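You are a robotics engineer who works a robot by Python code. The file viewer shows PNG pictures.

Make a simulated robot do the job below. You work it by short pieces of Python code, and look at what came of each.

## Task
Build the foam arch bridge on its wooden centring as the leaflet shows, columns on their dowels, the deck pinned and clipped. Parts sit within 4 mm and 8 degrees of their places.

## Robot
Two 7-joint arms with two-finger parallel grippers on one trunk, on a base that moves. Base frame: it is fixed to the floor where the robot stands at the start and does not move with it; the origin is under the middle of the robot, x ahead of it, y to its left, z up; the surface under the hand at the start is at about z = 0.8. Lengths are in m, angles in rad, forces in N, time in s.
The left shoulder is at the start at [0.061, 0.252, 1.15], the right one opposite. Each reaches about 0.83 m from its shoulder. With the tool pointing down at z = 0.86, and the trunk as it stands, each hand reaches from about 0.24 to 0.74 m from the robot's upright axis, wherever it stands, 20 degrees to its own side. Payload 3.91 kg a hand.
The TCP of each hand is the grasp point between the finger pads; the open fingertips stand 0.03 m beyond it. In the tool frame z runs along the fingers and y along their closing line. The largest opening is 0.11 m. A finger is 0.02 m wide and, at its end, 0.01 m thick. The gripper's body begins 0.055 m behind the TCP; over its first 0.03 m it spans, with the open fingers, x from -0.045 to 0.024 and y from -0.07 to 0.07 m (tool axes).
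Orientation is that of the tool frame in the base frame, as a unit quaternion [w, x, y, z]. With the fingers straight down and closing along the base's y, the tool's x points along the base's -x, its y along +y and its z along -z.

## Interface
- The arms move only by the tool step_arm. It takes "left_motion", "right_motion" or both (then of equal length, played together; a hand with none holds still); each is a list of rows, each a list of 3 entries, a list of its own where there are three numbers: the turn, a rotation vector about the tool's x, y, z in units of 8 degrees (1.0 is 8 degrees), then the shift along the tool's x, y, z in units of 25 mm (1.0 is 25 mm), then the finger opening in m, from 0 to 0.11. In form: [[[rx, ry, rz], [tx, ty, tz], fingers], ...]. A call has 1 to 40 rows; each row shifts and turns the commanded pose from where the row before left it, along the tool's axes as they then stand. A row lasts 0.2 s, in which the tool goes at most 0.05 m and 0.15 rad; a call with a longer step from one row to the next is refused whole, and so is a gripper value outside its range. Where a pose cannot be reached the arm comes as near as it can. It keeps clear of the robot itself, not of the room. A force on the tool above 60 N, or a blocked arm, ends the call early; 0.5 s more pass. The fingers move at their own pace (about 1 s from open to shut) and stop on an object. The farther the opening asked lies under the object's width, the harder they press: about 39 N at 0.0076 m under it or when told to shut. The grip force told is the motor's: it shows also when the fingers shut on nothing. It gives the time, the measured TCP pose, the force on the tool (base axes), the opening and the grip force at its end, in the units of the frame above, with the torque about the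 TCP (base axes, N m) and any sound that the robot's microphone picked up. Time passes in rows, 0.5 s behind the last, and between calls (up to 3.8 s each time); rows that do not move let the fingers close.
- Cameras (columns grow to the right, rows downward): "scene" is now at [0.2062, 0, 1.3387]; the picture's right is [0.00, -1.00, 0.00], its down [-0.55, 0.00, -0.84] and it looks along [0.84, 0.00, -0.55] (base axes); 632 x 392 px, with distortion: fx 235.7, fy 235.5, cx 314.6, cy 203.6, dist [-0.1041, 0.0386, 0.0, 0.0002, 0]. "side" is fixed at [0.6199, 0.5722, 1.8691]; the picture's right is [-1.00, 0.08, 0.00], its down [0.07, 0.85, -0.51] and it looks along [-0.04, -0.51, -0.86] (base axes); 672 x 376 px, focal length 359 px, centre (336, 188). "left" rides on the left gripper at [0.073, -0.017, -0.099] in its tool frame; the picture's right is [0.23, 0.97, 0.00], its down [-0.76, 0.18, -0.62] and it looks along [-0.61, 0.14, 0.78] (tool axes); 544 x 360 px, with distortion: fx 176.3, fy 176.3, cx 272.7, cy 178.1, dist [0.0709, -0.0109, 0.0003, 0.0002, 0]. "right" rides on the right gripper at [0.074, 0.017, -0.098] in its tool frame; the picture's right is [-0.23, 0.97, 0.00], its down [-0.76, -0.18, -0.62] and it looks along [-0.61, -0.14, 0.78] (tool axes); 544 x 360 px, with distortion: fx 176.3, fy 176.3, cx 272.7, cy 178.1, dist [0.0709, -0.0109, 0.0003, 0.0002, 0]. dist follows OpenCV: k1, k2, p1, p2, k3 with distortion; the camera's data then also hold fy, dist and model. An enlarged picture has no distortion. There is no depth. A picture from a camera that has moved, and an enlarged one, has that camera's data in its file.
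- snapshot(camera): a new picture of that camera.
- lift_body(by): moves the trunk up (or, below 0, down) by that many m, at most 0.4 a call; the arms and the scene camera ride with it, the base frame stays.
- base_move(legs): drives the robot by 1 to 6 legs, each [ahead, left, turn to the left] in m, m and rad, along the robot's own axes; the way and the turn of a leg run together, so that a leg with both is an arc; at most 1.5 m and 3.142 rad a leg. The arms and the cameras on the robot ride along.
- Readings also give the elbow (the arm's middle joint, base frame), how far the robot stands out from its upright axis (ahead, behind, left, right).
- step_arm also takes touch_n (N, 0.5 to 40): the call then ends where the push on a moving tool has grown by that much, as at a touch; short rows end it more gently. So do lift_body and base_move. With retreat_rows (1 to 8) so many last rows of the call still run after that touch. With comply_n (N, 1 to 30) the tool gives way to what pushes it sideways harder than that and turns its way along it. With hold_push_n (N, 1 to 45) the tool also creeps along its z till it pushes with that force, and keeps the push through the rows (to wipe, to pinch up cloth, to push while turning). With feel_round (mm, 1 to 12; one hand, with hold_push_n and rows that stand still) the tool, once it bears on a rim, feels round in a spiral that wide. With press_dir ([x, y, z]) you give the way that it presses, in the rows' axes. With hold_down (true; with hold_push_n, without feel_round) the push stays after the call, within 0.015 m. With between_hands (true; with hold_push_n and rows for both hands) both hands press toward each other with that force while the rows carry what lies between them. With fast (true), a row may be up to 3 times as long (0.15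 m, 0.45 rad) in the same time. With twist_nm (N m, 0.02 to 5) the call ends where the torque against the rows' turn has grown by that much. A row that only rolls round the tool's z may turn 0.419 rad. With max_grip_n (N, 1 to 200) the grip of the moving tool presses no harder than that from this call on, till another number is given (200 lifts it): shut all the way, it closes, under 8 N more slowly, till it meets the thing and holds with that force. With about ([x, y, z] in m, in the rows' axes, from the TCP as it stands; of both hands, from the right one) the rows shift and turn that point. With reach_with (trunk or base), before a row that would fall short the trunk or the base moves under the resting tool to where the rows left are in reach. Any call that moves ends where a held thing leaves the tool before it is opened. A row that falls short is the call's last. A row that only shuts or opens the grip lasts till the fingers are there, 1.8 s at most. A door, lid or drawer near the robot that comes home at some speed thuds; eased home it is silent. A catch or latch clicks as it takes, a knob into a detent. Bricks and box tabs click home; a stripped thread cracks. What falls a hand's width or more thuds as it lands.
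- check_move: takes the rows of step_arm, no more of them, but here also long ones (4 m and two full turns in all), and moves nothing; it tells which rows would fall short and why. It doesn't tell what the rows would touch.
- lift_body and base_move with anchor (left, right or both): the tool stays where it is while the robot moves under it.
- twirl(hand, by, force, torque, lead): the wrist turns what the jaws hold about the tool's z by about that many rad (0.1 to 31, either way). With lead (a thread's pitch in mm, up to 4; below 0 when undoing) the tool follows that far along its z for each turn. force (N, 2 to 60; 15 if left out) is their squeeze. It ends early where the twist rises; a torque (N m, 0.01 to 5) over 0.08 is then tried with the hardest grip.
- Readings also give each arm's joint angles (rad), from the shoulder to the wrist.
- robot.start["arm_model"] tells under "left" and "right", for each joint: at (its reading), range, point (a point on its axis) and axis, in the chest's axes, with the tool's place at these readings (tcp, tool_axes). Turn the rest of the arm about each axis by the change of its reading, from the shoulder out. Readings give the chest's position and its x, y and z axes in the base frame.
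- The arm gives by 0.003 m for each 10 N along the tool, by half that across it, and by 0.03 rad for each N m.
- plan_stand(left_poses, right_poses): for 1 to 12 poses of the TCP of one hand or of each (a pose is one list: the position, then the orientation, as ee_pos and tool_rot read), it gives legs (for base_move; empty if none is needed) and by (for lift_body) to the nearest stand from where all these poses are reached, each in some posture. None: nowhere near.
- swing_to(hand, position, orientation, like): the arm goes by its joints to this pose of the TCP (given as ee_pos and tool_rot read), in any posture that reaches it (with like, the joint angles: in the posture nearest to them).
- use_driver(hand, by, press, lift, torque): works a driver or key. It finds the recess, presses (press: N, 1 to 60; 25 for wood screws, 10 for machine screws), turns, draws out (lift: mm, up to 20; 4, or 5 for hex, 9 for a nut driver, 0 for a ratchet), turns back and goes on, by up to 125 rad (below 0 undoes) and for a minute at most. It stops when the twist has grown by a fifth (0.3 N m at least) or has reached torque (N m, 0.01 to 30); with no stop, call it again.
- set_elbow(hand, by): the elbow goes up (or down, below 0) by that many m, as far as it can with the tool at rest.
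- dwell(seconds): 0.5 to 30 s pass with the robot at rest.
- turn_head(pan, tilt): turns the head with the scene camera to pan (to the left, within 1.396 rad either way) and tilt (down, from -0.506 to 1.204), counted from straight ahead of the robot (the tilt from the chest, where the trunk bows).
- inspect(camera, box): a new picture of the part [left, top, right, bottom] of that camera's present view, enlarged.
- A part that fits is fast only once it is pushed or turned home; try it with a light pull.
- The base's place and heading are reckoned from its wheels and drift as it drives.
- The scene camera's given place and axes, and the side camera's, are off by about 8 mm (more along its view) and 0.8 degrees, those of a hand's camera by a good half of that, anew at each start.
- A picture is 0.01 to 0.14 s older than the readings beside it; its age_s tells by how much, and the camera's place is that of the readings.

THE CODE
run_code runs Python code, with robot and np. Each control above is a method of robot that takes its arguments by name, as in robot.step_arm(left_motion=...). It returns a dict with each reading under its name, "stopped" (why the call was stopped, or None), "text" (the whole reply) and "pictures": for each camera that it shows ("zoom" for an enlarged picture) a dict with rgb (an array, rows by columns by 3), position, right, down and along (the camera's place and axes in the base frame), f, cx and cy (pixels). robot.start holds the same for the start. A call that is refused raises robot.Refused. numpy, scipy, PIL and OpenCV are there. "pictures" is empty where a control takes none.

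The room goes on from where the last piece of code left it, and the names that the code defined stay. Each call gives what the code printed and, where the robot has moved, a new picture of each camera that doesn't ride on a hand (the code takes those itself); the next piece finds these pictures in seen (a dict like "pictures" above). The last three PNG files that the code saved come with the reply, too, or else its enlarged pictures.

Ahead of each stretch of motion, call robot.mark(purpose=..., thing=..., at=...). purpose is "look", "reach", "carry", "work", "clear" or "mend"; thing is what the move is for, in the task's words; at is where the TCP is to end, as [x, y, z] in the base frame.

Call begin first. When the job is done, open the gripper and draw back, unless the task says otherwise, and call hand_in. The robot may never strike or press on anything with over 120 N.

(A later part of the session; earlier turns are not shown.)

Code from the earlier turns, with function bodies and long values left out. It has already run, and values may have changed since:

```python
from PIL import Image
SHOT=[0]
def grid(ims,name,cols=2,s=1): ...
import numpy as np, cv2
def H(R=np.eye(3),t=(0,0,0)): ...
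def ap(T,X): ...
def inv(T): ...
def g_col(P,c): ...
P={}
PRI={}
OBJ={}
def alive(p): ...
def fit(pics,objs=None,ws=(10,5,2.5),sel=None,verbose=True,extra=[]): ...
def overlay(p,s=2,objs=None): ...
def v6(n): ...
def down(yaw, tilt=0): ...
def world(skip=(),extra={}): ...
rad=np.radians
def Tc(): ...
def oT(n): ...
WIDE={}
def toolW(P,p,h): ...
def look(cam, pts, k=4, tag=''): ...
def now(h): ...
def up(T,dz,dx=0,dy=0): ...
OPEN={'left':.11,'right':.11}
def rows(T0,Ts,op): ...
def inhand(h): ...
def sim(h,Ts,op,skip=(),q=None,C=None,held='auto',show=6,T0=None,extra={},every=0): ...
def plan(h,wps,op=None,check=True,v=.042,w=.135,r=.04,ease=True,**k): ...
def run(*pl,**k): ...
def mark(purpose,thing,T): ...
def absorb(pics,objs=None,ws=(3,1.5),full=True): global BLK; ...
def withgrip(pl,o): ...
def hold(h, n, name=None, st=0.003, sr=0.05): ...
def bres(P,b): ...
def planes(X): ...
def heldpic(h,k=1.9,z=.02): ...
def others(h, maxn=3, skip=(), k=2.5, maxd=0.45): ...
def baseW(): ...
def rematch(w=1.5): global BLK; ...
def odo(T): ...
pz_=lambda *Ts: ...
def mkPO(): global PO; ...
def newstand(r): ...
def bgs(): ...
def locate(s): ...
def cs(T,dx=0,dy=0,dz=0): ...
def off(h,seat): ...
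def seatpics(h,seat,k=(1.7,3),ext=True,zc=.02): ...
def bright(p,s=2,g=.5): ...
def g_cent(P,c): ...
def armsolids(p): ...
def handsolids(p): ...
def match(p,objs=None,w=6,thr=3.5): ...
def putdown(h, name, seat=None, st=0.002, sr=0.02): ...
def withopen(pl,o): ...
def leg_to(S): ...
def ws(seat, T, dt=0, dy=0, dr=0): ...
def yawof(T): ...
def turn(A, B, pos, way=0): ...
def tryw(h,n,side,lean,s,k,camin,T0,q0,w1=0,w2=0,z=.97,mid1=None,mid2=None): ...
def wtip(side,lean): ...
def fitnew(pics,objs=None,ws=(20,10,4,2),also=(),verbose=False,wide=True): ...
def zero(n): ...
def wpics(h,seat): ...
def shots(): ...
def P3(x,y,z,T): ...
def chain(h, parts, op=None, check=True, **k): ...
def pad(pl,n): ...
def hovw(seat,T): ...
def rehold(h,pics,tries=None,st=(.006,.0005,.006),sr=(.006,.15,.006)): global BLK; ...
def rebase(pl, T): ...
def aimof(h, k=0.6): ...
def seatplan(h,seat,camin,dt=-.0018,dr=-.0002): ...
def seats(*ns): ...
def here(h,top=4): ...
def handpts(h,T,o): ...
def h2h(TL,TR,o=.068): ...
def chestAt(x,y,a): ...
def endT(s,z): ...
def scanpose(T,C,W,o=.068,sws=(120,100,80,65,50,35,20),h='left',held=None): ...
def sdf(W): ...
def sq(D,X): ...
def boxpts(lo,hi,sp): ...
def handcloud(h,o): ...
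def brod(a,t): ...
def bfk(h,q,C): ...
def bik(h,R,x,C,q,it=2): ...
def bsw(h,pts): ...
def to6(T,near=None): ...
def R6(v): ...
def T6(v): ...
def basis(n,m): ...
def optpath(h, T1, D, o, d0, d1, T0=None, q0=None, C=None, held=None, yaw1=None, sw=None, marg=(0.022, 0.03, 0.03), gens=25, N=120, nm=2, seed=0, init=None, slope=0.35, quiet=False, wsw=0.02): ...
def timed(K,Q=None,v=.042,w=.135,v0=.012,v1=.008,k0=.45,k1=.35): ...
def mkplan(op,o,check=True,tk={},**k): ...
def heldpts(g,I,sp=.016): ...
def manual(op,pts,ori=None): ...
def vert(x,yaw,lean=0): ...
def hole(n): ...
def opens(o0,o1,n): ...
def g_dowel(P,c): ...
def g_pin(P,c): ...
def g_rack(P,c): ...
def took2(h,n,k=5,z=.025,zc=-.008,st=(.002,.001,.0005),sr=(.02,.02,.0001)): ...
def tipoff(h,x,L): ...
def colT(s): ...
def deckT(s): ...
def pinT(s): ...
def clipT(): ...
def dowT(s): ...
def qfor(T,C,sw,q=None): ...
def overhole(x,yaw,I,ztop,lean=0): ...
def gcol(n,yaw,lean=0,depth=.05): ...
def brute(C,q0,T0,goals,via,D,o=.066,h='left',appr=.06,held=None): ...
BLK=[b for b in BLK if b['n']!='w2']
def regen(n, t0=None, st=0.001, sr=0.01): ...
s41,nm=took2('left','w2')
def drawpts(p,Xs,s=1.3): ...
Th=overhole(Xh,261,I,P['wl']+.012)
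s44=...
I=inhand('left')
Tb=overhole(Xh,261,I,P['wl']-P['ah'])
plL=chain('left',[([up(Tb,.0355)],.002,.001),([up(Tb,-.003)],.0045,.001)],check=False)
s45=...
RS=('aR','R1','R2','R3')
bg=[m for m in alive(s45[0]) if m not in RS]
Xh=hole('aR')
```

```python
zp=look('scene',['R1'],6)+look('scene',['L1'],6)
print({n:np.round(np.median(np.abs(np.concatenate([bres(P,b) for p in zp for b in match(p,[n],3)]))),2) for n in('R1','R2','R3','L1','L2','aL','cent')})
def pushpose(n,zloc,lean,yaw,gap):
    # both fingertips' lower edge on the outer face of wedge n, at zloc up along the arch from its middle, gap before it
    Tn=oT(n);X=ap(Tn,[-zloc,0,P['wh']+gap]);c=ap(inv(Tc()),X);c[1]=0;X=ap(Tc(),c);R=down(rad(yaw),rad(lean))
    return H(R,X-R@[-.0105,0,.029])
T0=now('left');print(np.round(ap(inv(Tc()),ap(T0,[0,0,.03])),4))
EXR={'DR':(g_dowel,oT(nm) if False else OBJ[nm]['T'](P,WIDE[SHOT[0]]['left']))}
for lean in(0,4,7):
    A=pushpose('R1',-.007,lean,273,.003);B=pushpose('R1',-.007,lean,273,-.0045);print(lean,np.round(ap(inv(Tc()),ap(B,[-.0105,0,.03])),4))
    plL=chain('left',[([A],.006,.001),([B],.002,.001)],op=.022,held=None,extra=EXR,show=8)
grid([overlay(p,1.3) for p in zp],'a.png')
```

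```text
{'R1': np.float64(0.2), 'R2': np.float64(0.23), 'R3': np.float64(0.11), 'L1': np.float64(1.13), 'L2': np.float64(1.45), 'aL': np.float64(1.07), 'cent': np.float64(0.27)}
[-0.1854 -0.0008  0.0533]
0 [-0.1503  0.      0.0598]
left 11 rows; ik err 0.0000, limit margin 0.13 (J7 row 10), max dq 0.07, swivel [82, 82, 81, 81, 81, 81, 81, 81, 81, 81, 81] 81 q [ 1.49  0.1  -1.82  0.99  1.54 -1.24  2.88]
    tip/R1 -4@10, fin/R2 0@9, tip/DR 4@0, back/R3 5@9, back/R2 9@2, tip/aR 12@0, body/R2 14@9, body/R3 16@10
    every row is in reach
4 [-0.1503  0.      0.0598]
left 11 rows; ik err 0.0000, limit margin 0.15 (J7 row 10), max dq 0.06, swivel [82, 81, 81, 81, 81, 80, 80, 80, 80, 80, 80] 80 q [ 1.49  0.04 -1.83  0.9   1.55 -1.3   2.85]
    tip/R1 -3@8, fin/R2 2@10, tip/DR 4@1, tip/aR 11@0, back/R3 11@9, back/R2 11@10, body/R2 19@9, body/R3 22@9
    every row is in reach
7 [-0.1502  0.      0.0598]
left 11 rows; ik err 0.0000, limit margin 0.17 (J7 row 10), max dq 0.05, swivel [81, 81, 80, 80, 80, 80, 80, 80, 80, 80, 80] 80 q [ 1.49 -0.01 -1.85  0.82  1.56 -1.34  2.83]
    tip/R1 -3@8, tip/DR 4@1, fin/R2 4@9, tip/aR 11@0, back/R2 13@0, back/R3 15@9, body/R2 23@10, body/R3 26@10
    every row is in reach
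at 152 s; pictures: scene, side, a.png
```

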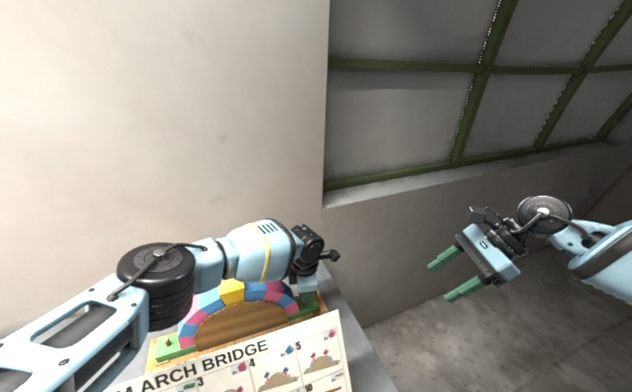

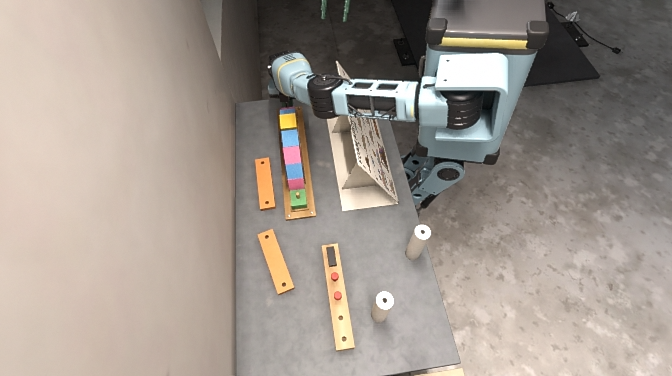

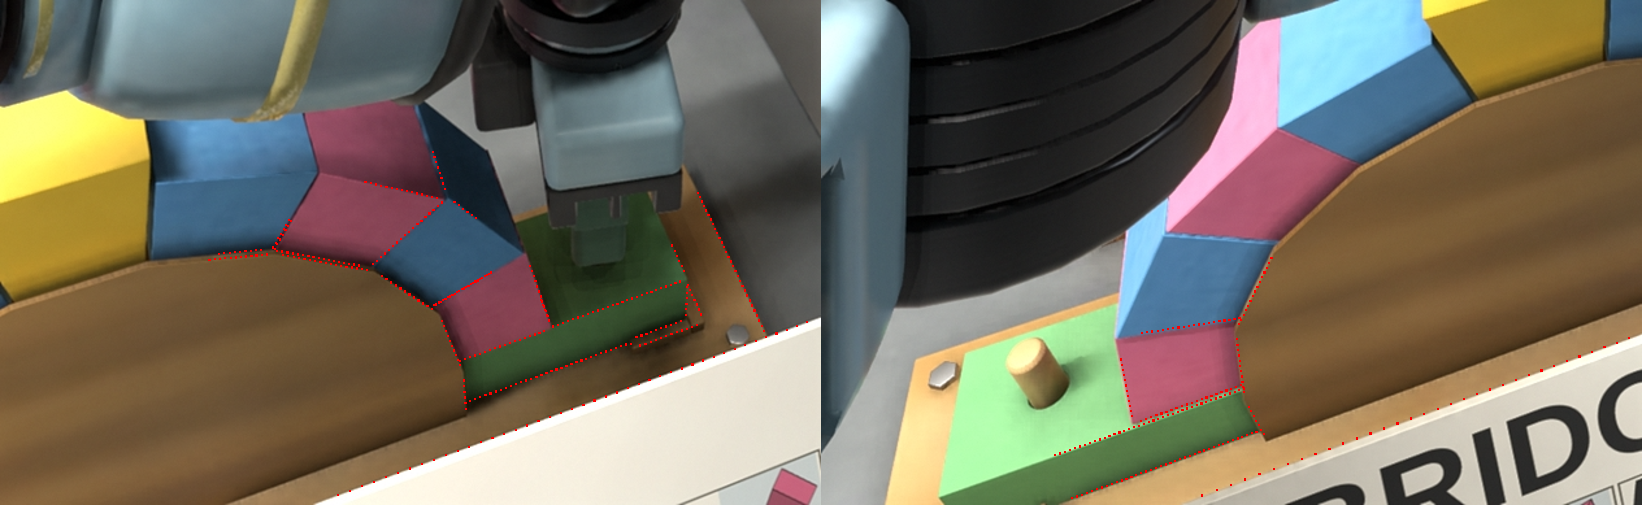

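```python
A=pushpose('R1',-.006,6,273,.003);B=pushpose('R1',-.006,6,273,-.0055)
plL=chain('left',[([A],.0055,.001),([B],.0016,.001)],op=.023,held=None,extra=EXR,show=8)
plL=rebase(plL,up(T0,-.002))
putdown('left','DR',None,st=.001,sr=.01)
mark('clear','second dowel',T0)
r=robot.step_arm(left_motion=[[[0,0,0],[0,0,0],.023]]);OPEN.update(left=.023)
mark('mend','lowest right pink wedge',B)
r=run(plL,touch_n=4)
s46=[heldpic('left',4,.03),heldpic('left',2.2,.03)]+others('left',2,k=2.2)+look('scene',['R1'],6)+look('right',[Xh],5)
for n in RS: regen(n,st=.002)
bg=[m for m in alive(s46[0]) if m not in RS+('DR',)];fitnew(s46,bg,ws=(6,3,2))
fit(s46,RS+('DR',),ws=(12,8,4,2),sel=lambda k:k.split('.')[0] in RS+('DR',));seats(*RS,'DR')
grid([overlay(p,1.2) for p in s46[:2]+s46[-2:]],'a.png')
```

```text
left 12 rows; ik err 0.0000, limit margin 0.16 (J7 row 11), max dq 0.06, swivel [81, 81, 80, 80, 80, 80] 80 q [ 1.49  0.01 -1.84  0.86  1.56 -1.33  2.84]
    tip/R1 -4@10, fin/R2 2@11, tip/DR 5@0, tip/aR 11@0, back/R2 13@0, back/R3 13@11, body/R2 21@11, body/R3 24@10
    every row is in reach
left t 154.8 at [ 0.7132 -0.3688  0.8913] F [0.0, -2.1, 0.0] M [-0.06, -0.02, 0.03] open 0.0227 grip 0.0 q [ 1.49  0.02 -1.83  0.86  1.54 -1.34  2.84] sw 81
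["left joints allow a turn about the tool's z of: [5.76, -0.175]", 'stops so far: 1']
   off aim (tool mm, deg) [0.5 1.6 0.1] [0.03 0.17 0.24]
fit 945 med 0.27 {'d1': (30, 0.2), 'leaf': (43, 0.03), 'R4': (10, 1.64), 'cent': (862, 0.3)}
n 988 par 30 med 0.314 <1px 0.844
n 1058 par 30 med 0.277 <1px 0.876
n 1056 par 30 med 0.231 <1px 0.901
n 1055 par 30 med 0.187 <1px 0.924
aR [0.1 0.6 0.7] [0.1 0.2 0.1] | R1 [-0.2 -0.   0.5] [-0.1  0.4  0. ] | R2 [0.7 0.2 0.3] [ 0.2  0.  -0.2] | R3 [ 0.2 -0.4  0.6] [ 0.2  0.1 -0.2] | DR [ 0.  -0.5 -0. ] [ 0.2  0.2 -0. ] |
at 155 s; pictures: scene, side, a.png
```

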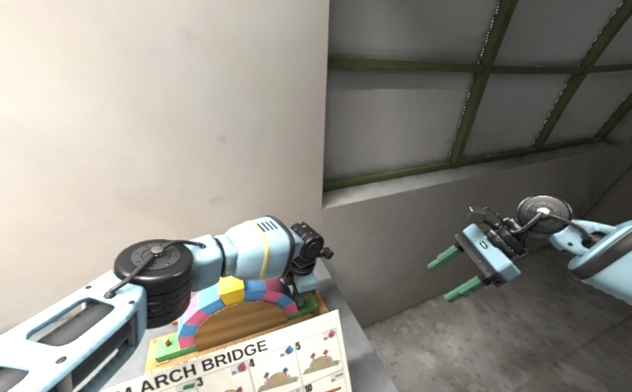

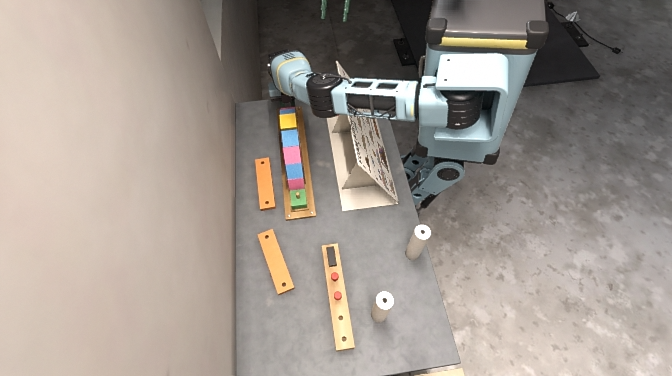

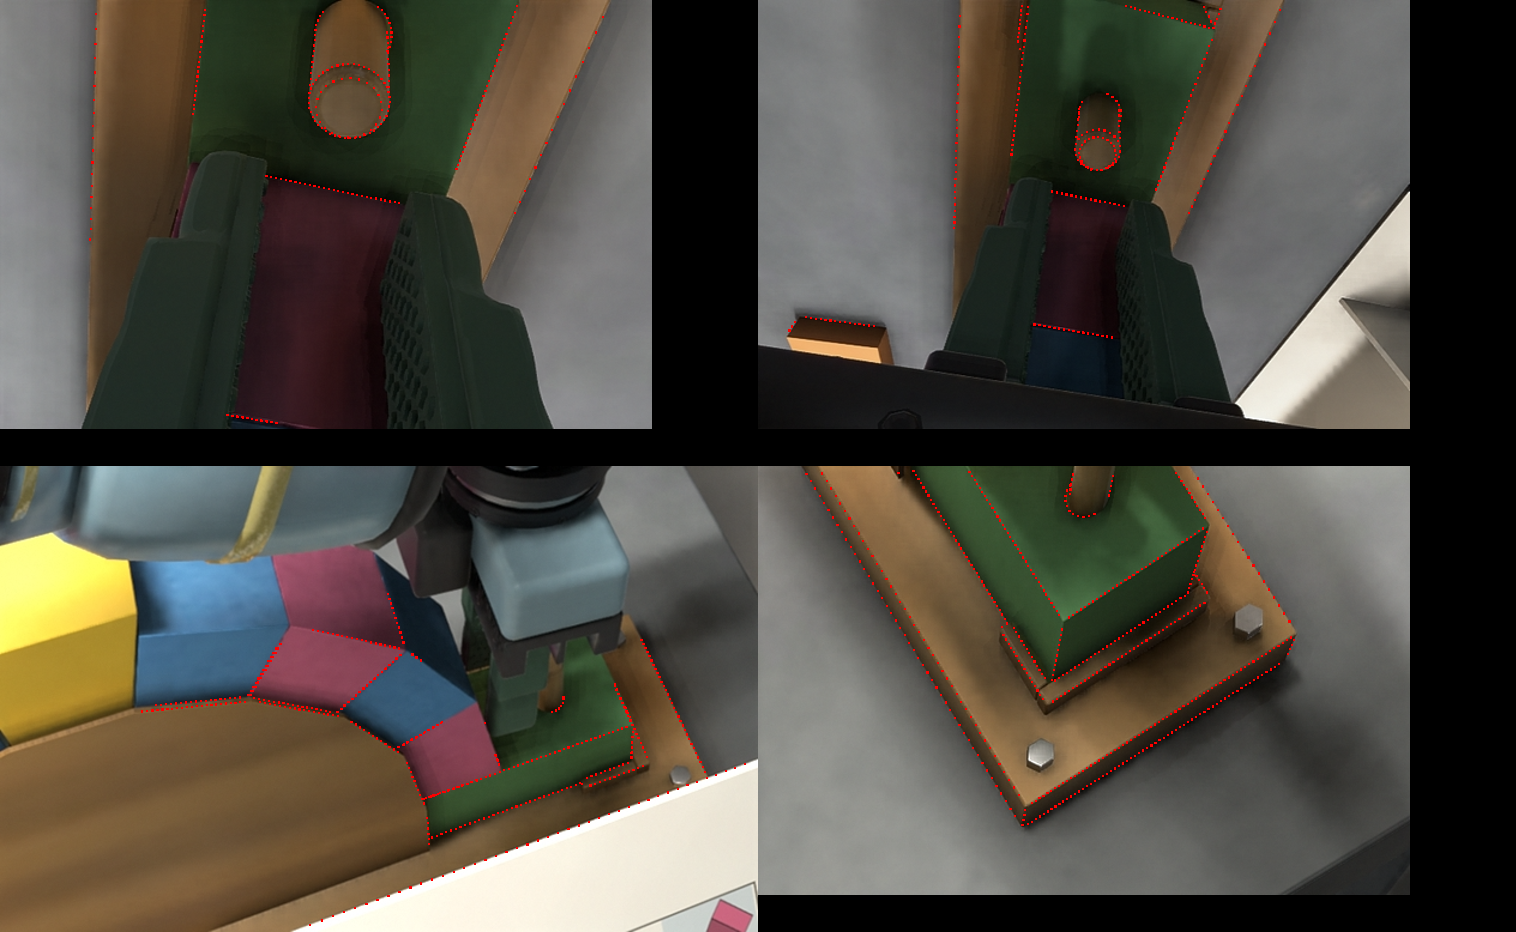

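```python
regen('R4',st=.002);fit(s46,['R4'],ws=(6,3,2),sel=lambda k:k.startswith('R4.'))
sl=look('scene',['L1'],6)+look('side',['L1'],6)+look('scene',['K'],5)
LS=('aL','L1','L2','L3','DL')
fit(sl+s46[-2:-1],ws=(6,3,2),sel=lambda k:k.split('.')[0] in LS or k.startswith('sh%dscene'%SHOT[0]));seats(*LS)
absorb(s46+sl,ws=(2,1.5));seats(*LS);seats(*RS,'R4','DR','K')
grid([overlay(p,1.3) for p in sl[:2]]+[Image.fromarray(p['rgb']).resize((int(p['rgb'].shape[1]*1.3),int(p['rgb'].shape[0]*1.3))) for p in sl[:2]],'a.png')
```

```text
n 10 par 6 med 0.232 <1px 0.9
Traceback (most recent call last):
  File "code133", line 1, in <module>
    regen('R4',st=.002);fit(s46,['R4'],ws=(6,3,2),sel=lambda k:k.startswith('R4.'))
                        ~~~^^^^^^^^^^^^^^^^^^^^^^^^^^^^^^^^^^^^^^^^^^^^^^^^^^^^^^^^
ValueError: need at least one array to concatenate
at 155 s; pictures: none, as the robot has not moved
```

```python
for i in range(6): P['R4.%d'%i]=PRI['R4.%d'%i][0]
sl=look('scene',['L1'],6)+look('side',['L1'],6)+look('scene',['K'],5)+look('side',['K'],6)
LS=('aL','L1','L2','L3','DL')
fit(sl+s46[-2:-1],ws=(6,3,2),sel=lambda k:k.split('.')[0] in LS+('R4',) or k.startswith('sh%dscene'%SHOT[0]));seats(*LS)
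absorb(s46+sl,ws=(2,1.5));seats(*LS);seats(*RS,'R4','DR','K')
grid([overlay(p,1.3) for p in sl[:2]]+[Image.fromarray(p['rgb']).resize((int(p['rgb'].shape[1]*1.3),int(p['rgb'].shape[0]*1.3))) for p in sl[:2]],'a.png')
```

```text
n 2495 par 42 med 0.272 <1px 0.8
n 2445 par 42 med 0.222 <1px 0.913
n 2430 par 42 med 0.209 <1px 0.94
aL [-0.2 -0.1  0.7] [-0.6  0.1 -0.3] | L1 [ 0.1 -0.5  1.8] [ 0.2 -0.2  0. ] | L2 [0.8 0.1 1.2] [-0.1 -0.   0.1] | L3 [ 1.3 -0.5 -0.1] [-0.3 -0.  -0.1] | DL [ 0.6 -0.2 -0.4] [0. 0. 0.] | 
n 140057 par 927 med 0.166 <1px 0.965
n 140062 par 927 med 0.166 <1px 0.966
aL [-0.3  0.1  0.9] [-0.3  0.4 -0.4] | L1 [ 0.  -0.6  1.9] [-0.  -0.1  0. ] | L2 [0.9 0.1 1. ] [-0.  -0.4  0.5] | L3 [ 1.1 -0.5  0.3] [-0.4 -0.1 -0. ] | DL [ 0.7 -0.2 -0.4] [-0.1  0.1 -0. ] | 
aR [0.2 0.6 0.7] [0.1 0.1 0.1] | R1 [-0.3 -0.1  0.7] [0.  0.5 0.1] | R2 [0.7 0.2 0.3] [ 0.3  0.  -0.2] | R3 [ 0.3 -0.6  0.6] [ 0.1  0.  -0.3] | R4 [1.2 0.1 0.2] [ 0.3 -0.4 -0. ] | DR [-0.  -0.5 -0.2] [ 0.1  0.1 -0. ] | K [-0.3  0.  -0. ] [-0.4  0.2 -0.2] |
at 155 s; pictures: a.png
```

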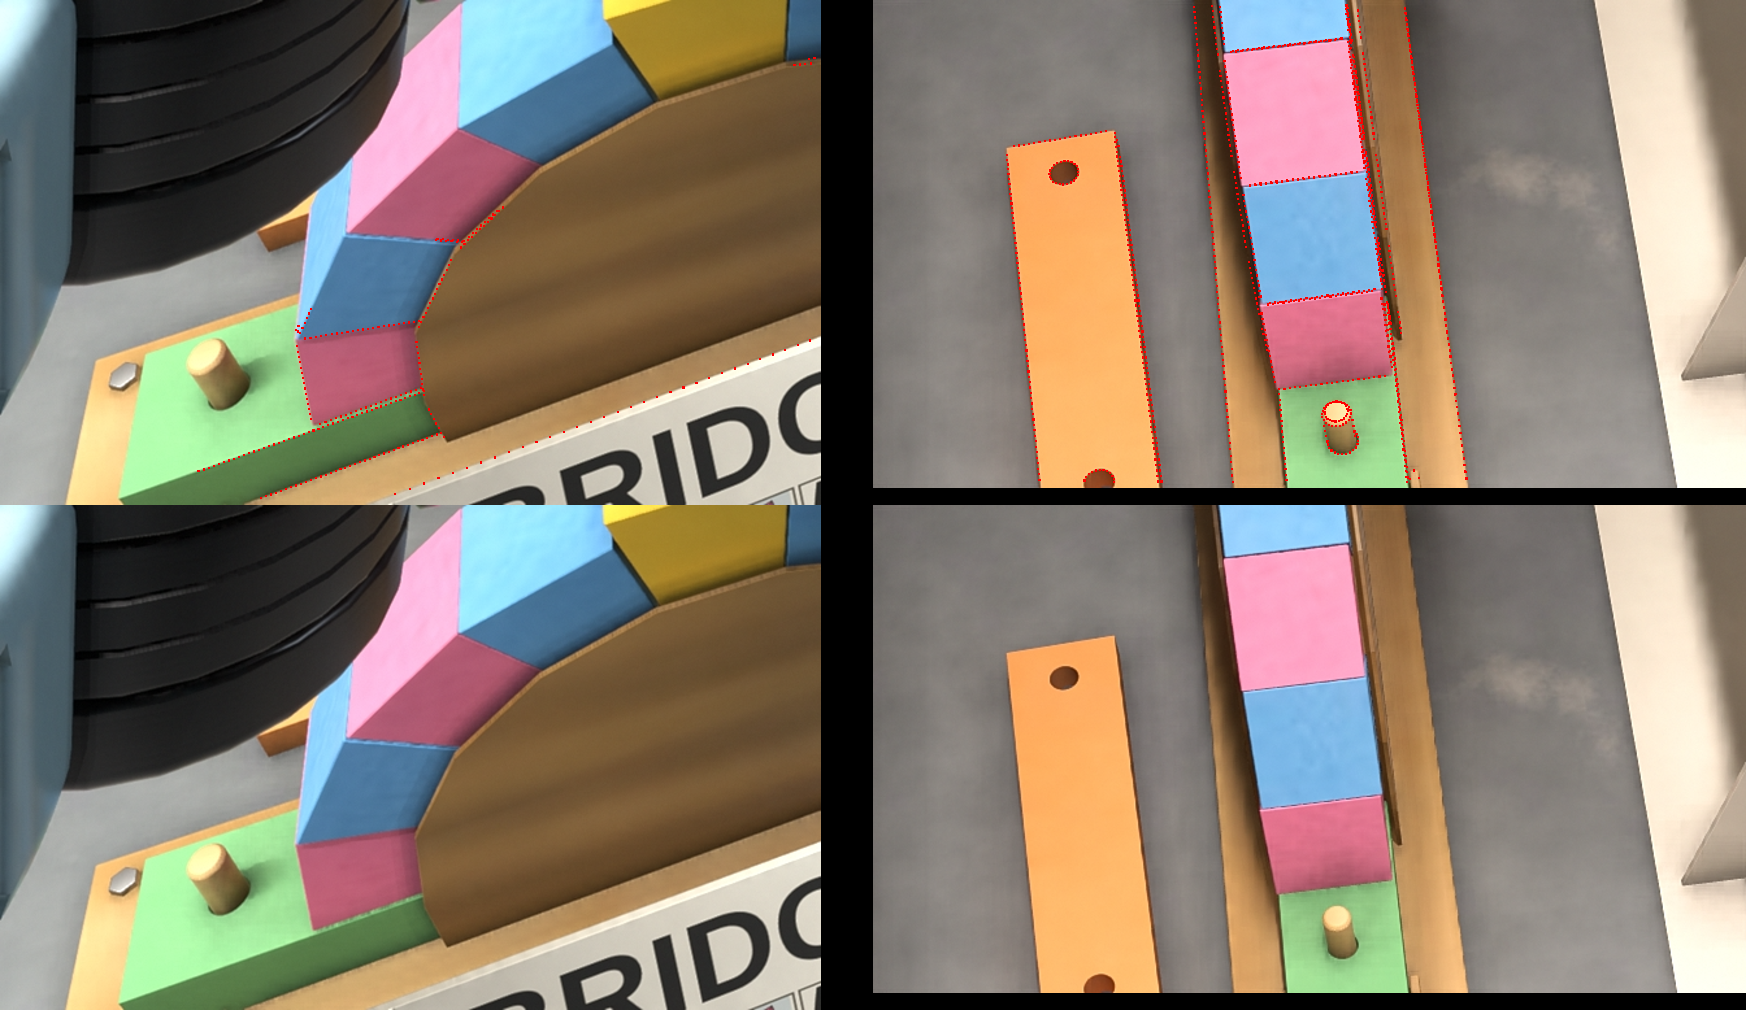

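```python
D=sdf(world());T0=now('left');Dc=sdf(world(('c2',)))
Tg=gcol('c2',255,0,.05)
op=optpath('left',Tg,D,.05,Tc()[:3,:3]@[-.008,0,.05],[0,0,.065],gens=35,marg=(.04,.04,.04),slope=.3,nm=3);print(np.round(op['K'],3))
plL=mkplan(op,opens(.023,.07,6),held=None,show=12,tk=dict(v=.042,v0=.008,k0=.35))
I=inv(Tg)@oT('c2');Th=overhole(hole('aR'),258,I,.026+.012)
op2=optpath('left',Th,Dc,.044,[0,0,.03],[0,0,.05],T0=Tg,q0=op['q'],held=heldpts(g_col,I),gens=25,marg=(.035,.04,.04),nm=3);print(np.round(op2['K'],3))
```

```text
cost 31.1 {'pen': 2.0, 'rows': 24.38, 'len': 0.98, 'turn': 0.38, 'sw': 85.53, 'mg': 0.13, 'arm': 52.87, 'armend': 72.92, 'body': 11.2} q [ 1.88  2.31 -1.98  1.87  1.37 -1.35  1.26]
[[ 0.714 -0.37   0.891 -1.524  0.103  0.001]
 [ 0.714 -0.375  0.924 -1.524  0.103  0.001]
 [ 0.714 -0.38   0.958 -1.524  0.103  0.001]
 [ 0.72  -0.282  1.092 -1.759  0.07  -0.086]
 [ 0.643 -0.068  1.076 -1.739  0.047 -0.021]
 [ 0.565  0.15   1.055 -1.765  0.021 -0.013]
 [ 0.486  0.363  1.033 -1.833  0.     0.   ]
 [ 0.486  0.363  0.99  -1.833  0.     0.   ]
 [ 0.486  0.363  0.947 -1.833  0.     0.   ]]
left 29 rows; ik err 0.0000, limit margin 0.13 (J7 row 3), max dq 0.16, swivel [81, 81, 83, 85, 89, 92, 90, 85] 85 q [ 1.88  2.31 -1.98  1.87  1.37 -1.35  1.26]
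    tip/R1 0@0, fin/R2 7@0, tip/R2 8@0, tip/DR 11@0, tip/c2 13@25, fin/c2 13@27, back/R3 18@0, back/R2 20@0, tip/aR 21@0, tip/R3 24@4, body/R2 28@0, body/R3 28@0
    every row is in reach
cost 28.0 {'pen': 0.0, 'rows': 23.97, 'len': 0.96, 'turn': 0.07, 'sw': 81.98, 'mg': 0.16, 'arm': 122.89, 'armend': 122.89, 'body': 107.35} q [ 1.7   0.1  -1.73  1.05  1.65 -1.44  2.65]
[[ 0.486  0.363  0.947 -1.833  0.     0.   ]
 [ 0.486  0.363  0.967 -1.833  0.     0.   ]
 [ 0.486  0.363  0.987 -1.833  0.     0.   ]
 [ 0.552  0.167  1.076 -1.821 -0.008  0.002]
 [ 0.614 -0.051  1.16  -1.806 -0.019 -0.014]
 [ 0.674 -0.282  1.21  -1.806 -0.022 -0.001]
 [ 0.717 -0.391  1.093 -1.78   0.     0.   ]
 [ 0.717 -0.391  1.059 -1.78   0.     0.   ]
 [ 0.717 -0.391  1.026 -1.78   0.     0.   ]]
at 155 s; pictures: scene, side
```

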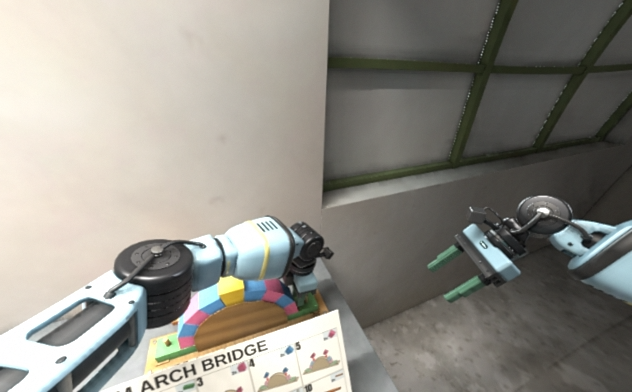

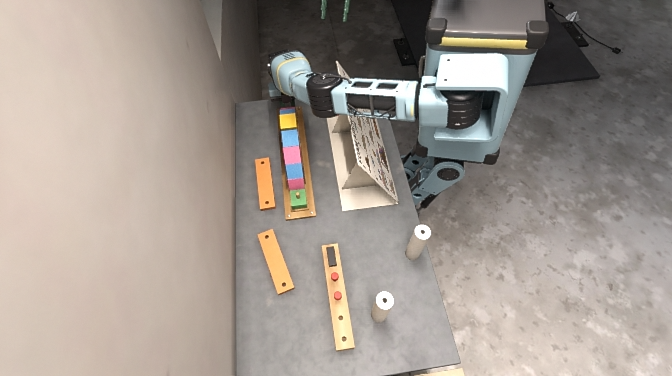

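```python
T1=cs(T0,-.0035,0,.003)
op=optpath('left',Tg,D,.05,Tc()[:3,:3]@[-.006,0,.05],[0,0,.068],T0=T1,gens=25,marg=(.04,.04,.04),slope=.3,nm=3,init=op['X'])
Ts=[T1]+timed(op['K'],op['Q'],v=.042,v0=.01,k0=.35);ops=opens(.023,.07,7)(Ts);sim('left',Ts,ops,held=None,show=14)
plL=dict(h='left',rows=rows(T0,Ts,ops),Ts=Ts,T=Ts[-1]);print(robot.check_move(left_motion=plL['rows'])['text'])
assert op['info']['pen']<4
mark('reach','first white column',Tg)
r=run(withgrip(plL,0.0),max_grip_n=28)
def tookc(h,n):
    s=[heldpic(h,2,.02)]+look(h,[oT(n)[:3,3]],4)+others(h,2,skip=(n,),k=2.2)+look('side',[oT(n)[:3,3]+[0,0,.06]],6)
    bg=[m for m in alive(s[0]) if m!=n and not OBJ[m].get('held')]
    try: fitnew(s,bg,ws=(10,5,2))
    except Exception as e: print('no background',e)
    nm=hold(h,n,st=(.003,.003,.0005),sr=(.015,.015,.0001));p=WIDE[SHOT[0]][h]
    def f(P):
        T=inv(toolW(P,p,h))@OBJ[nm]['T'](P,p);return np.r_[ap(T,[0,0,.14])[1]/.0002,T[1,2]/.003]*1.5
    cb=dict(f=f,X=None,p=dict(id=-1),n=nm);BLK.append(cb)
    b=fit(s,[nm],ws=(14,8,4,2),sel=lambda k:k.startswith(nm+'.'),extra=[cb]);T=inhand(h)
    print('moved by grip',np.round(v6(nm)*1000,1),'bottom in tool',np.round(T[:3,3]*1000,2),'top',np.round(ap(T,[0,0,P['ch']])*1000,2),'shot',np.round(v6('sh%d%s'%(SHOT[0],h))*1000,1))
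    grid([overlay(p,1.2) for p in s],'a.png');return s,nm
s47,nm=tookc('left','c2')
```

```text
cost 31.1 {'pen': 1.94, 'rows': 24.43, 'len': 0.98, 'turn': 0.37, 'sw': 86.29, 'mg': 0.13, 'arm': 53.28, 'armend': 72.92, 'body': 15.67} q [ 1.9   2.31 -1.98  1.87  1.36 -1.36  1.25]
left 29 rows; ik err 0.0000, limit margin 0.13 (J7 row 3), max dq 0.16, swivel [81, 81, 83, 85, 90, 93, 91, 86] 86 q [ 1.89  2.31 -1.98  1.87  1.36 -1.36  1.25]
    tip/R1 0@0, fin/R2 7@0, tip/DR 8@0, tip/R2 11@1, tip/c2 13@25, fin/c2 13@27, back/R3 16@0, back/R2 18@0, tip/aR 18@0, body/R2 27@0, tip/R3 27@5, body/R3 28@0, body/c2 35@28, tip/R4 38@6
every row is in reach
left t 162.3 at [0.4847 0.3639 0.9519] F [-0.1, 0.0, 1.0] M [0.0, 0.04, 0.02] open 0.0425 grip 25.4 q [ 1.92  2.32 -1.97  1.87  1.35 -1.4   1.26] sw 88
["left joints allow a turn about the tool's z of: [4.189, -1.745]", 'stops so far: 1']
   off aim (tool mm, deg) [-0.3  1.4 -5. ] [-0.35 -0.07 -0.29]
fit 993 med 0.24 {'rack': (758, 0.2), 'n2': (211, 0.4), 'n1': (24, 0.77)}
n 404 par 6 med 0.221 <1px 0.886
n 437 par 6 med 0.251 <1px 0.849
n 435 par 6 med 0.229 <1px 0.876
n 432 par 6 med 0.198 <1px 0.905
moved by grip [-0.8  0.7 -0.1  5.   2.1 -0. ] bottom in tool [  0.36  -0.48 149.42] top [  0.72   0.1  -15.37] shot [-0.2 -1.   0.4 -0.7 -0.8  2. ]
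at 162 s; pictures: scene, side, a.png
```

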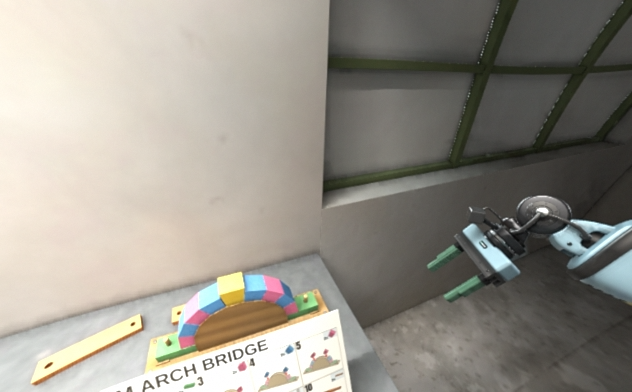

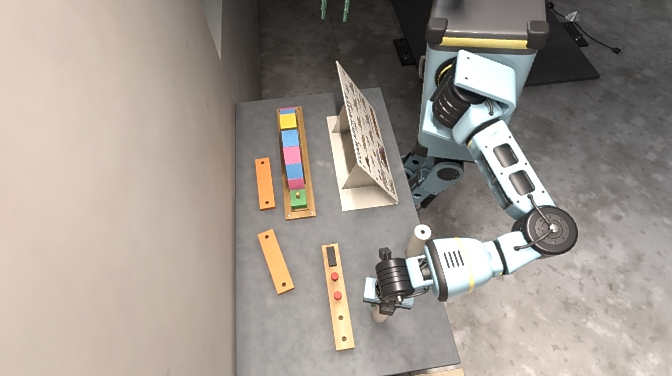

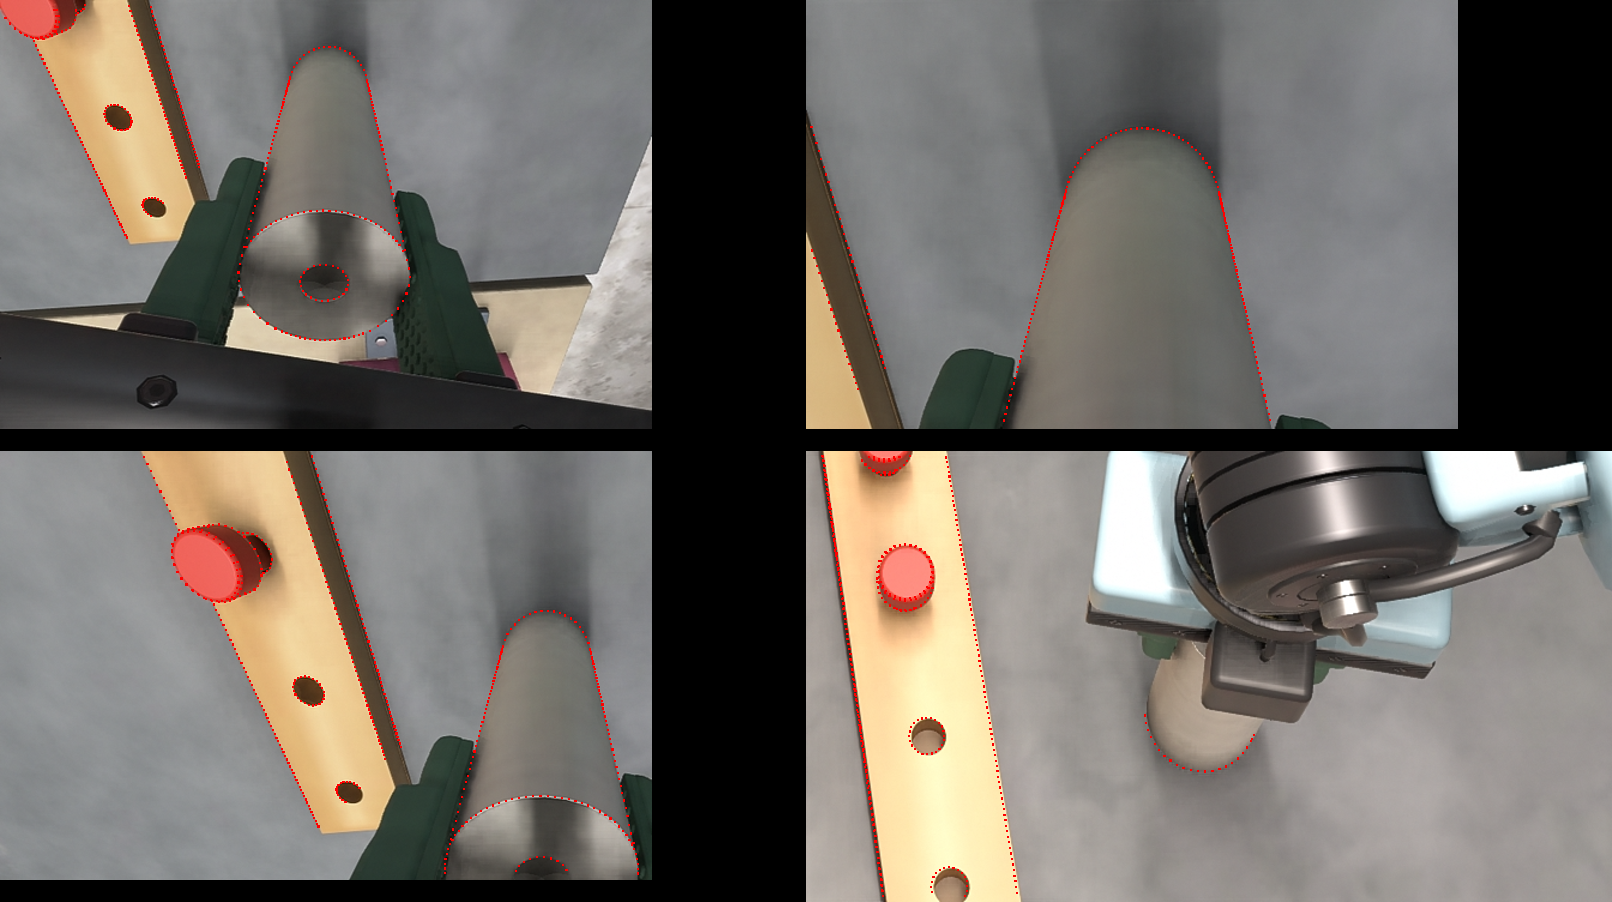

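```python
s47b=look('scene',['aR','aL','K'],6)+look('right',[hole('aR')],5)+look('side',['aL'],6)
fitnew(s47b,ws=(6,3,2));absorb(s47+s47b,ws=(1.5,));seats(*LS);seats(*RS,'R4','DR','K')
def dowtop(n): return oT(n)[:3,3]
print(ap(inv(Tc()),dowtop('DR')),ap(inv(Tc()),hole('aR')),ap(inv(Tc()),dowtop('DL')),ap(inv(Tc()),hole('aL')))
I=inhand('left');Dc=sdf(world());Xh=hole('aR');Th=overhole(Xh,256,I,.026+.012)
op=optpath('left',Th,Dc,.044,[0,0,.03],Tc()[:3,:3]@[-.012,0,.05],held=heldpts(g_col,I),gens=35,marg=(.04,.04,.04),nm=3,slope=.25);print(np.round(op['K'],3))
plL=mkplan(op,0.0,show=12,tk=dict(v=.04,v0=.012,k0=.35,v1=.007,k1=.3))
grid([overlay(p,1.2) for p in s47b[:4]],'a.png')
```

```text
fit 3701 med 0.25 {'leaf': (122, 0.49), 'R4': (151, 0.55), 'R3': (181, 0.25), 'aL': (263, 0.12), 'K': (127, 0.34), 'R1': (64, 0.4), 'L1': (117, 0.24), 'DL': (112, 0.29), 'cent': (1192, 0.26), 'L4': (108, 0.2), 'aR': (245, 0.2), 'L2': (209, 0.2), 'd2': (134, 0.17), 'R2': (126, 0.52), 'd1': (309, 0.09), 'L3': (177, 0.49), 'DR': (64, 0.28)}
n 145150 par 951 med 0.168 <1px 0.965
aL [-0.2  0.1  0.9] [-0.3  0.3 -0.4] | L1 [ 0.  -0.7  1.9] [-0. -0.  0.] | L2 [1. 0. 1.] [-0.1 -0.4  0.5] | L3 [ 1.2 -0.5  0.3] [-0.4 -0.2 -0. ] | DL [ 0.7 -0.2 -0.4] [-0.2  0.1 -0. ] | 
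aR [0.3 0.7 0.7] [0.1 0.1 0.1] | R1 [-0.1  0.2  0.5] [ 0.   0.4 -0.1] | R2 [0.7 0.2 0.5] [ 0.   0.2 -0.2] | R3 [ 0.3 -0.5  0.6] [ 0.3 -0.1 -0.2] | R4 [ 1.2  0.1 -0.1] [ 0.5 -0.5 -0.2] | DR [-0.  -0.5 -0.3] [0.1 0.1 0. ] | K [-0.3 -0.  -0. ] [-0.5  0.2 -0.2] | 
[-0.1862 -0.0009  0.0667] [-0.1858 -0.0006  0.0414] [ 0.1857 -0.0002  0.0666] [0.1854 0.0002 0.0414]
cost 28.1 {'pen': 0.0, 'rows': 23.68, 'len': 0.95, 'turn': 0.22, 'sw': 77.54, 'mg': 0.18, 'arm': 132.46, 'armend': 132.46, 'body': 89.72} q [ 1.74  0.09 -1.8   1.04  1.73 -1.4   2.6 ]
[[ 0.486  0.364  0.952 -1.83   0.002 -0.007]
 [ 0.486  0.364  0.971 -1.83   0.002 -0.007]
 [ 0.486  0.364  0.991 -1.83   0.002 -0.007]
 [ 0.559  0.178  1.066 -1.834 -0.014 -0.017]
 [ 0.61  -0.062  1.129 -1.823 -0.007 -0.025]
 [ 0.641 -0.306  1.169 -1.828 -0.071 -0.127]
 [ 0.718 -0.406  1.097 -1.815 -0.003 -0.003]
 [ 0.717 -0.398  1.064 -1.815 -0.003 -0.003]
 [ 0.717 -0.391  1.031 -1.815 -0.003 -0.003]]
left 29 rows; ik err 0.0000, limit margin 0.18 (J7 row 18), max dq 0.16, swivel [89, 93, 95, 90, 84, 81, 77, 77] 77 q [ 1.74  0.09 -1.79  1.04  1.72 -1.4   2.6 ]
    held/table 7@0, held/R2 17@28, held/R1 17@28, tip/leaf 40@11, held/R3 45@28, held/leaf 52@11, tip/R3 73@28, held/cent 73@28, tip/R2 74@28, held/R4 86@28, body/leaf 90@10, held/n2 91@0
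    every row is in reach
at 162 s; pictures: scene, side, a.png
```

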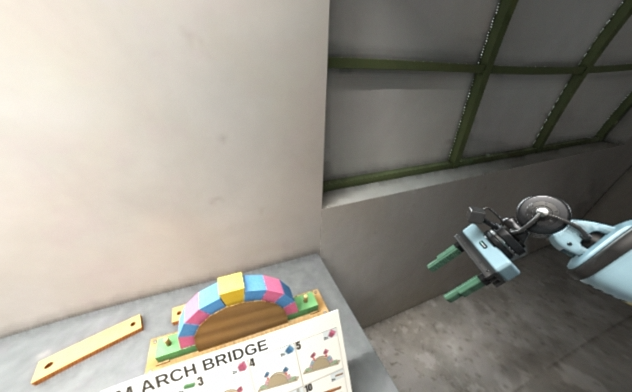

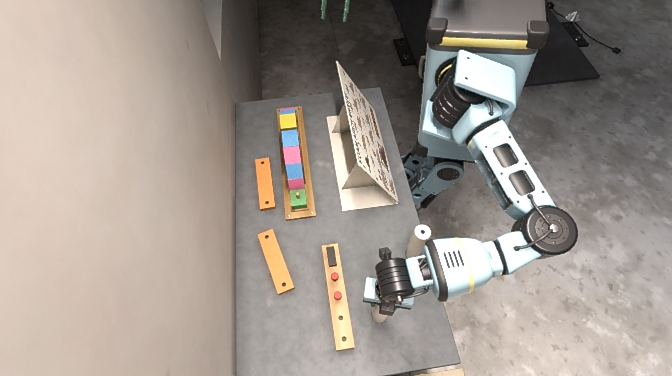

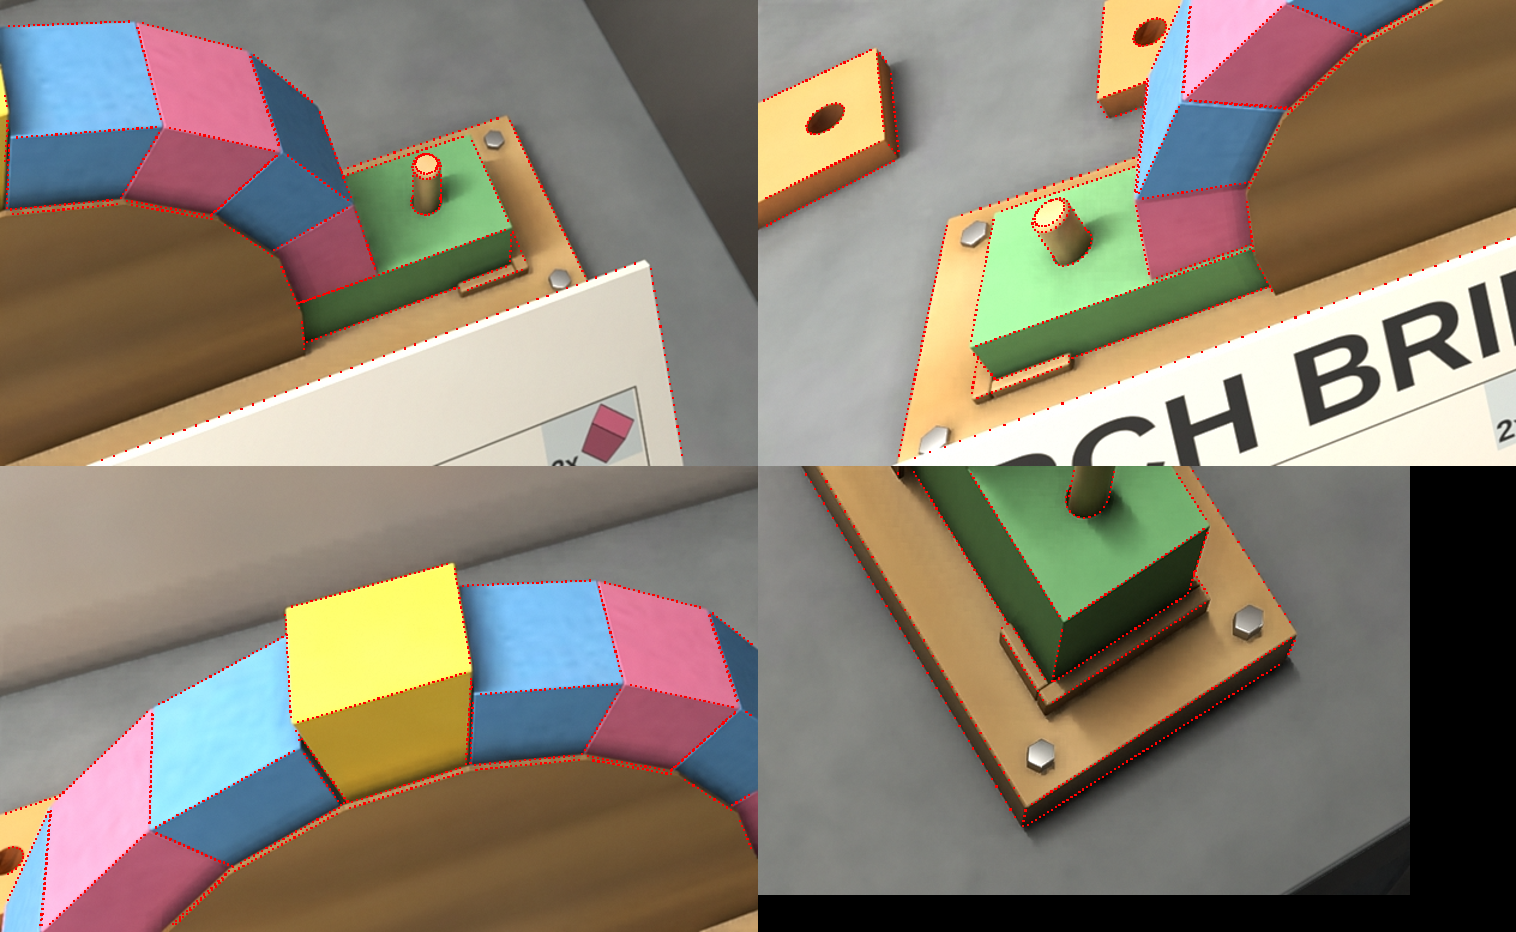

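```python
Th1=cs(Th,-.013,0,.008)
op=optpath('left',Th1,Dc,.044,[0,0,.03],Tc()[:3,:3]@[-.005,0,.03],held=heldpts(g_col,I),gens=30,marg=(.045,.04,.04),nm=3,slope=.3,init=op['X']);print(np.round(op['K'],3))
plL=mkplan(op,0.0,show=8,tk=dict(v=.038,v0=.012,k0=.35,v1=.008,k1=.3))
hp=heldpts(g_col,I,.008);print([int(1000*sq(Dc,ap(T,hp)).min()) for T in plL['Ts']])
assert op['info']['pen']<3
mark('carry','first white column',up(Th,-.038))
r=run(plL)
def colpics(x,right=True):
    s=[heldpic('left',2,.03)]+look('left',[x+[0,0,.03]],3.5)+look('left',[x+[0,0,.03]],6)+look('scene',[x+[0,0,.04]],6)+look('scene',[x+[0,0,.11]],4)
    return s+(look('right',[x],5) if right else look('side',[x+[0,0,.03]],6))
s48=colpics(Xh);bg=[m for m in alive(s48[0]) if not OBJ[m].get('held')]
fitnew(s48,bg,ws=(10,5,2));print(np.round(v6('sh%dleft'%SHOT[0])*1000,1));tipoff('left',dowtop('DR'),0)
grid([overlay(p,1.2) for p in s48],'a.png')
```

```text
cost 28.7 {'pen': 0.0, 'rows': 23.19, 'len': 0.93, 'turn': 0.44, 'sw': 76.81, 'mg': 0.22, 'arm': 135.53, 'armend': 135.53, 'body': 97.47} q [ 1.75  0.04 -1.8   0.97  1.75 -1.41  2.58]
[[ 0.486  0.364  0.952 -1.83   0.002 -0.007]
 [ 0.486  0.364  0.971 -1.83   0.002 -0.007]
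 [ 0.486  0.364  0.991 -1.83   0.002 -0.007]
 [ 0.568  0.17   1.08  -1.819  0.001  0.006]
 [ 0.623 -0.073  1.13  -1.81  -0.033 -0.107]
 [ 0.65  -0.347  1.14  -1.827 -0.151 -0.209]
 [ 0.718 -0.41   1.079 -1.815 -0.003 -0.003]
 [ 0.718 -0.407  1.059 -1.815 -0.003 -0.003]
 [ 0.717 -0.404  1.039 -1.815 -0.003 -0.003]]
left 29 rows; ik err 0.0000, limit margin 0.22 (J4 row 9), max dq 0.15, swivel [89, 94, 96, 91, 85, 83, 78, 77] 77 q [ 1.75  0.04 -1.8   0.97  1.75 -1.41  2.58]
    held/table 7@0, held/R2 39@28, held/K 44@17, tip/leaf 48@11, held/R3 58@28, held/leaf 59@11, tip/R3 88@28, tip/R2 88@28
    every row is in reach
[13, 33, 47, 55, 50, 46, 57, 78, 89, 87, 68, 59, 61, 67, 60, 51, 45, 43, 42, 45, 46, 45, 44, 42, 42, 42, 34, 27, 18]
left t 168.6 at [ 0.7163 -0.4056  1.0388] F [0.6, 1.0, -1.0] M [0.02, -0.03, -0.01] open 0.0425 grip 24.8 q [ 1.75  0.04 -1.79  0.98  1.74 -1.42  2.58] sw 78
["left joints allow a turn about the tool's z of: [5.585, -0.349]", 'stops so far: 1']
   off aim (tool mm, deg) [2.3 0.5 0.1] [0.1  0.12 0.18]
fit 2053 med 0.23 {'leaf': (83, 0.04), 'R4': (100, 0.21), 'R3': (159, 0.38), 'K': (49, 0.19), 'R1': (98, 0.15), 'cent': (872, 0.31), 'aR': (449, 0.14), 'R2': (138, 0.2), 'd1': (11, 0.3), 'DR': (94, 0.38)}
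[ 0.2 -0.9 -1.1 -0.7  0.3 -0.5]
tip - hole (mm, world) [  0.14 -15.47  21.7 ] axis tilt deg [-0.02  0.14]
at 169 s; pictures: scene, side, a.png
```

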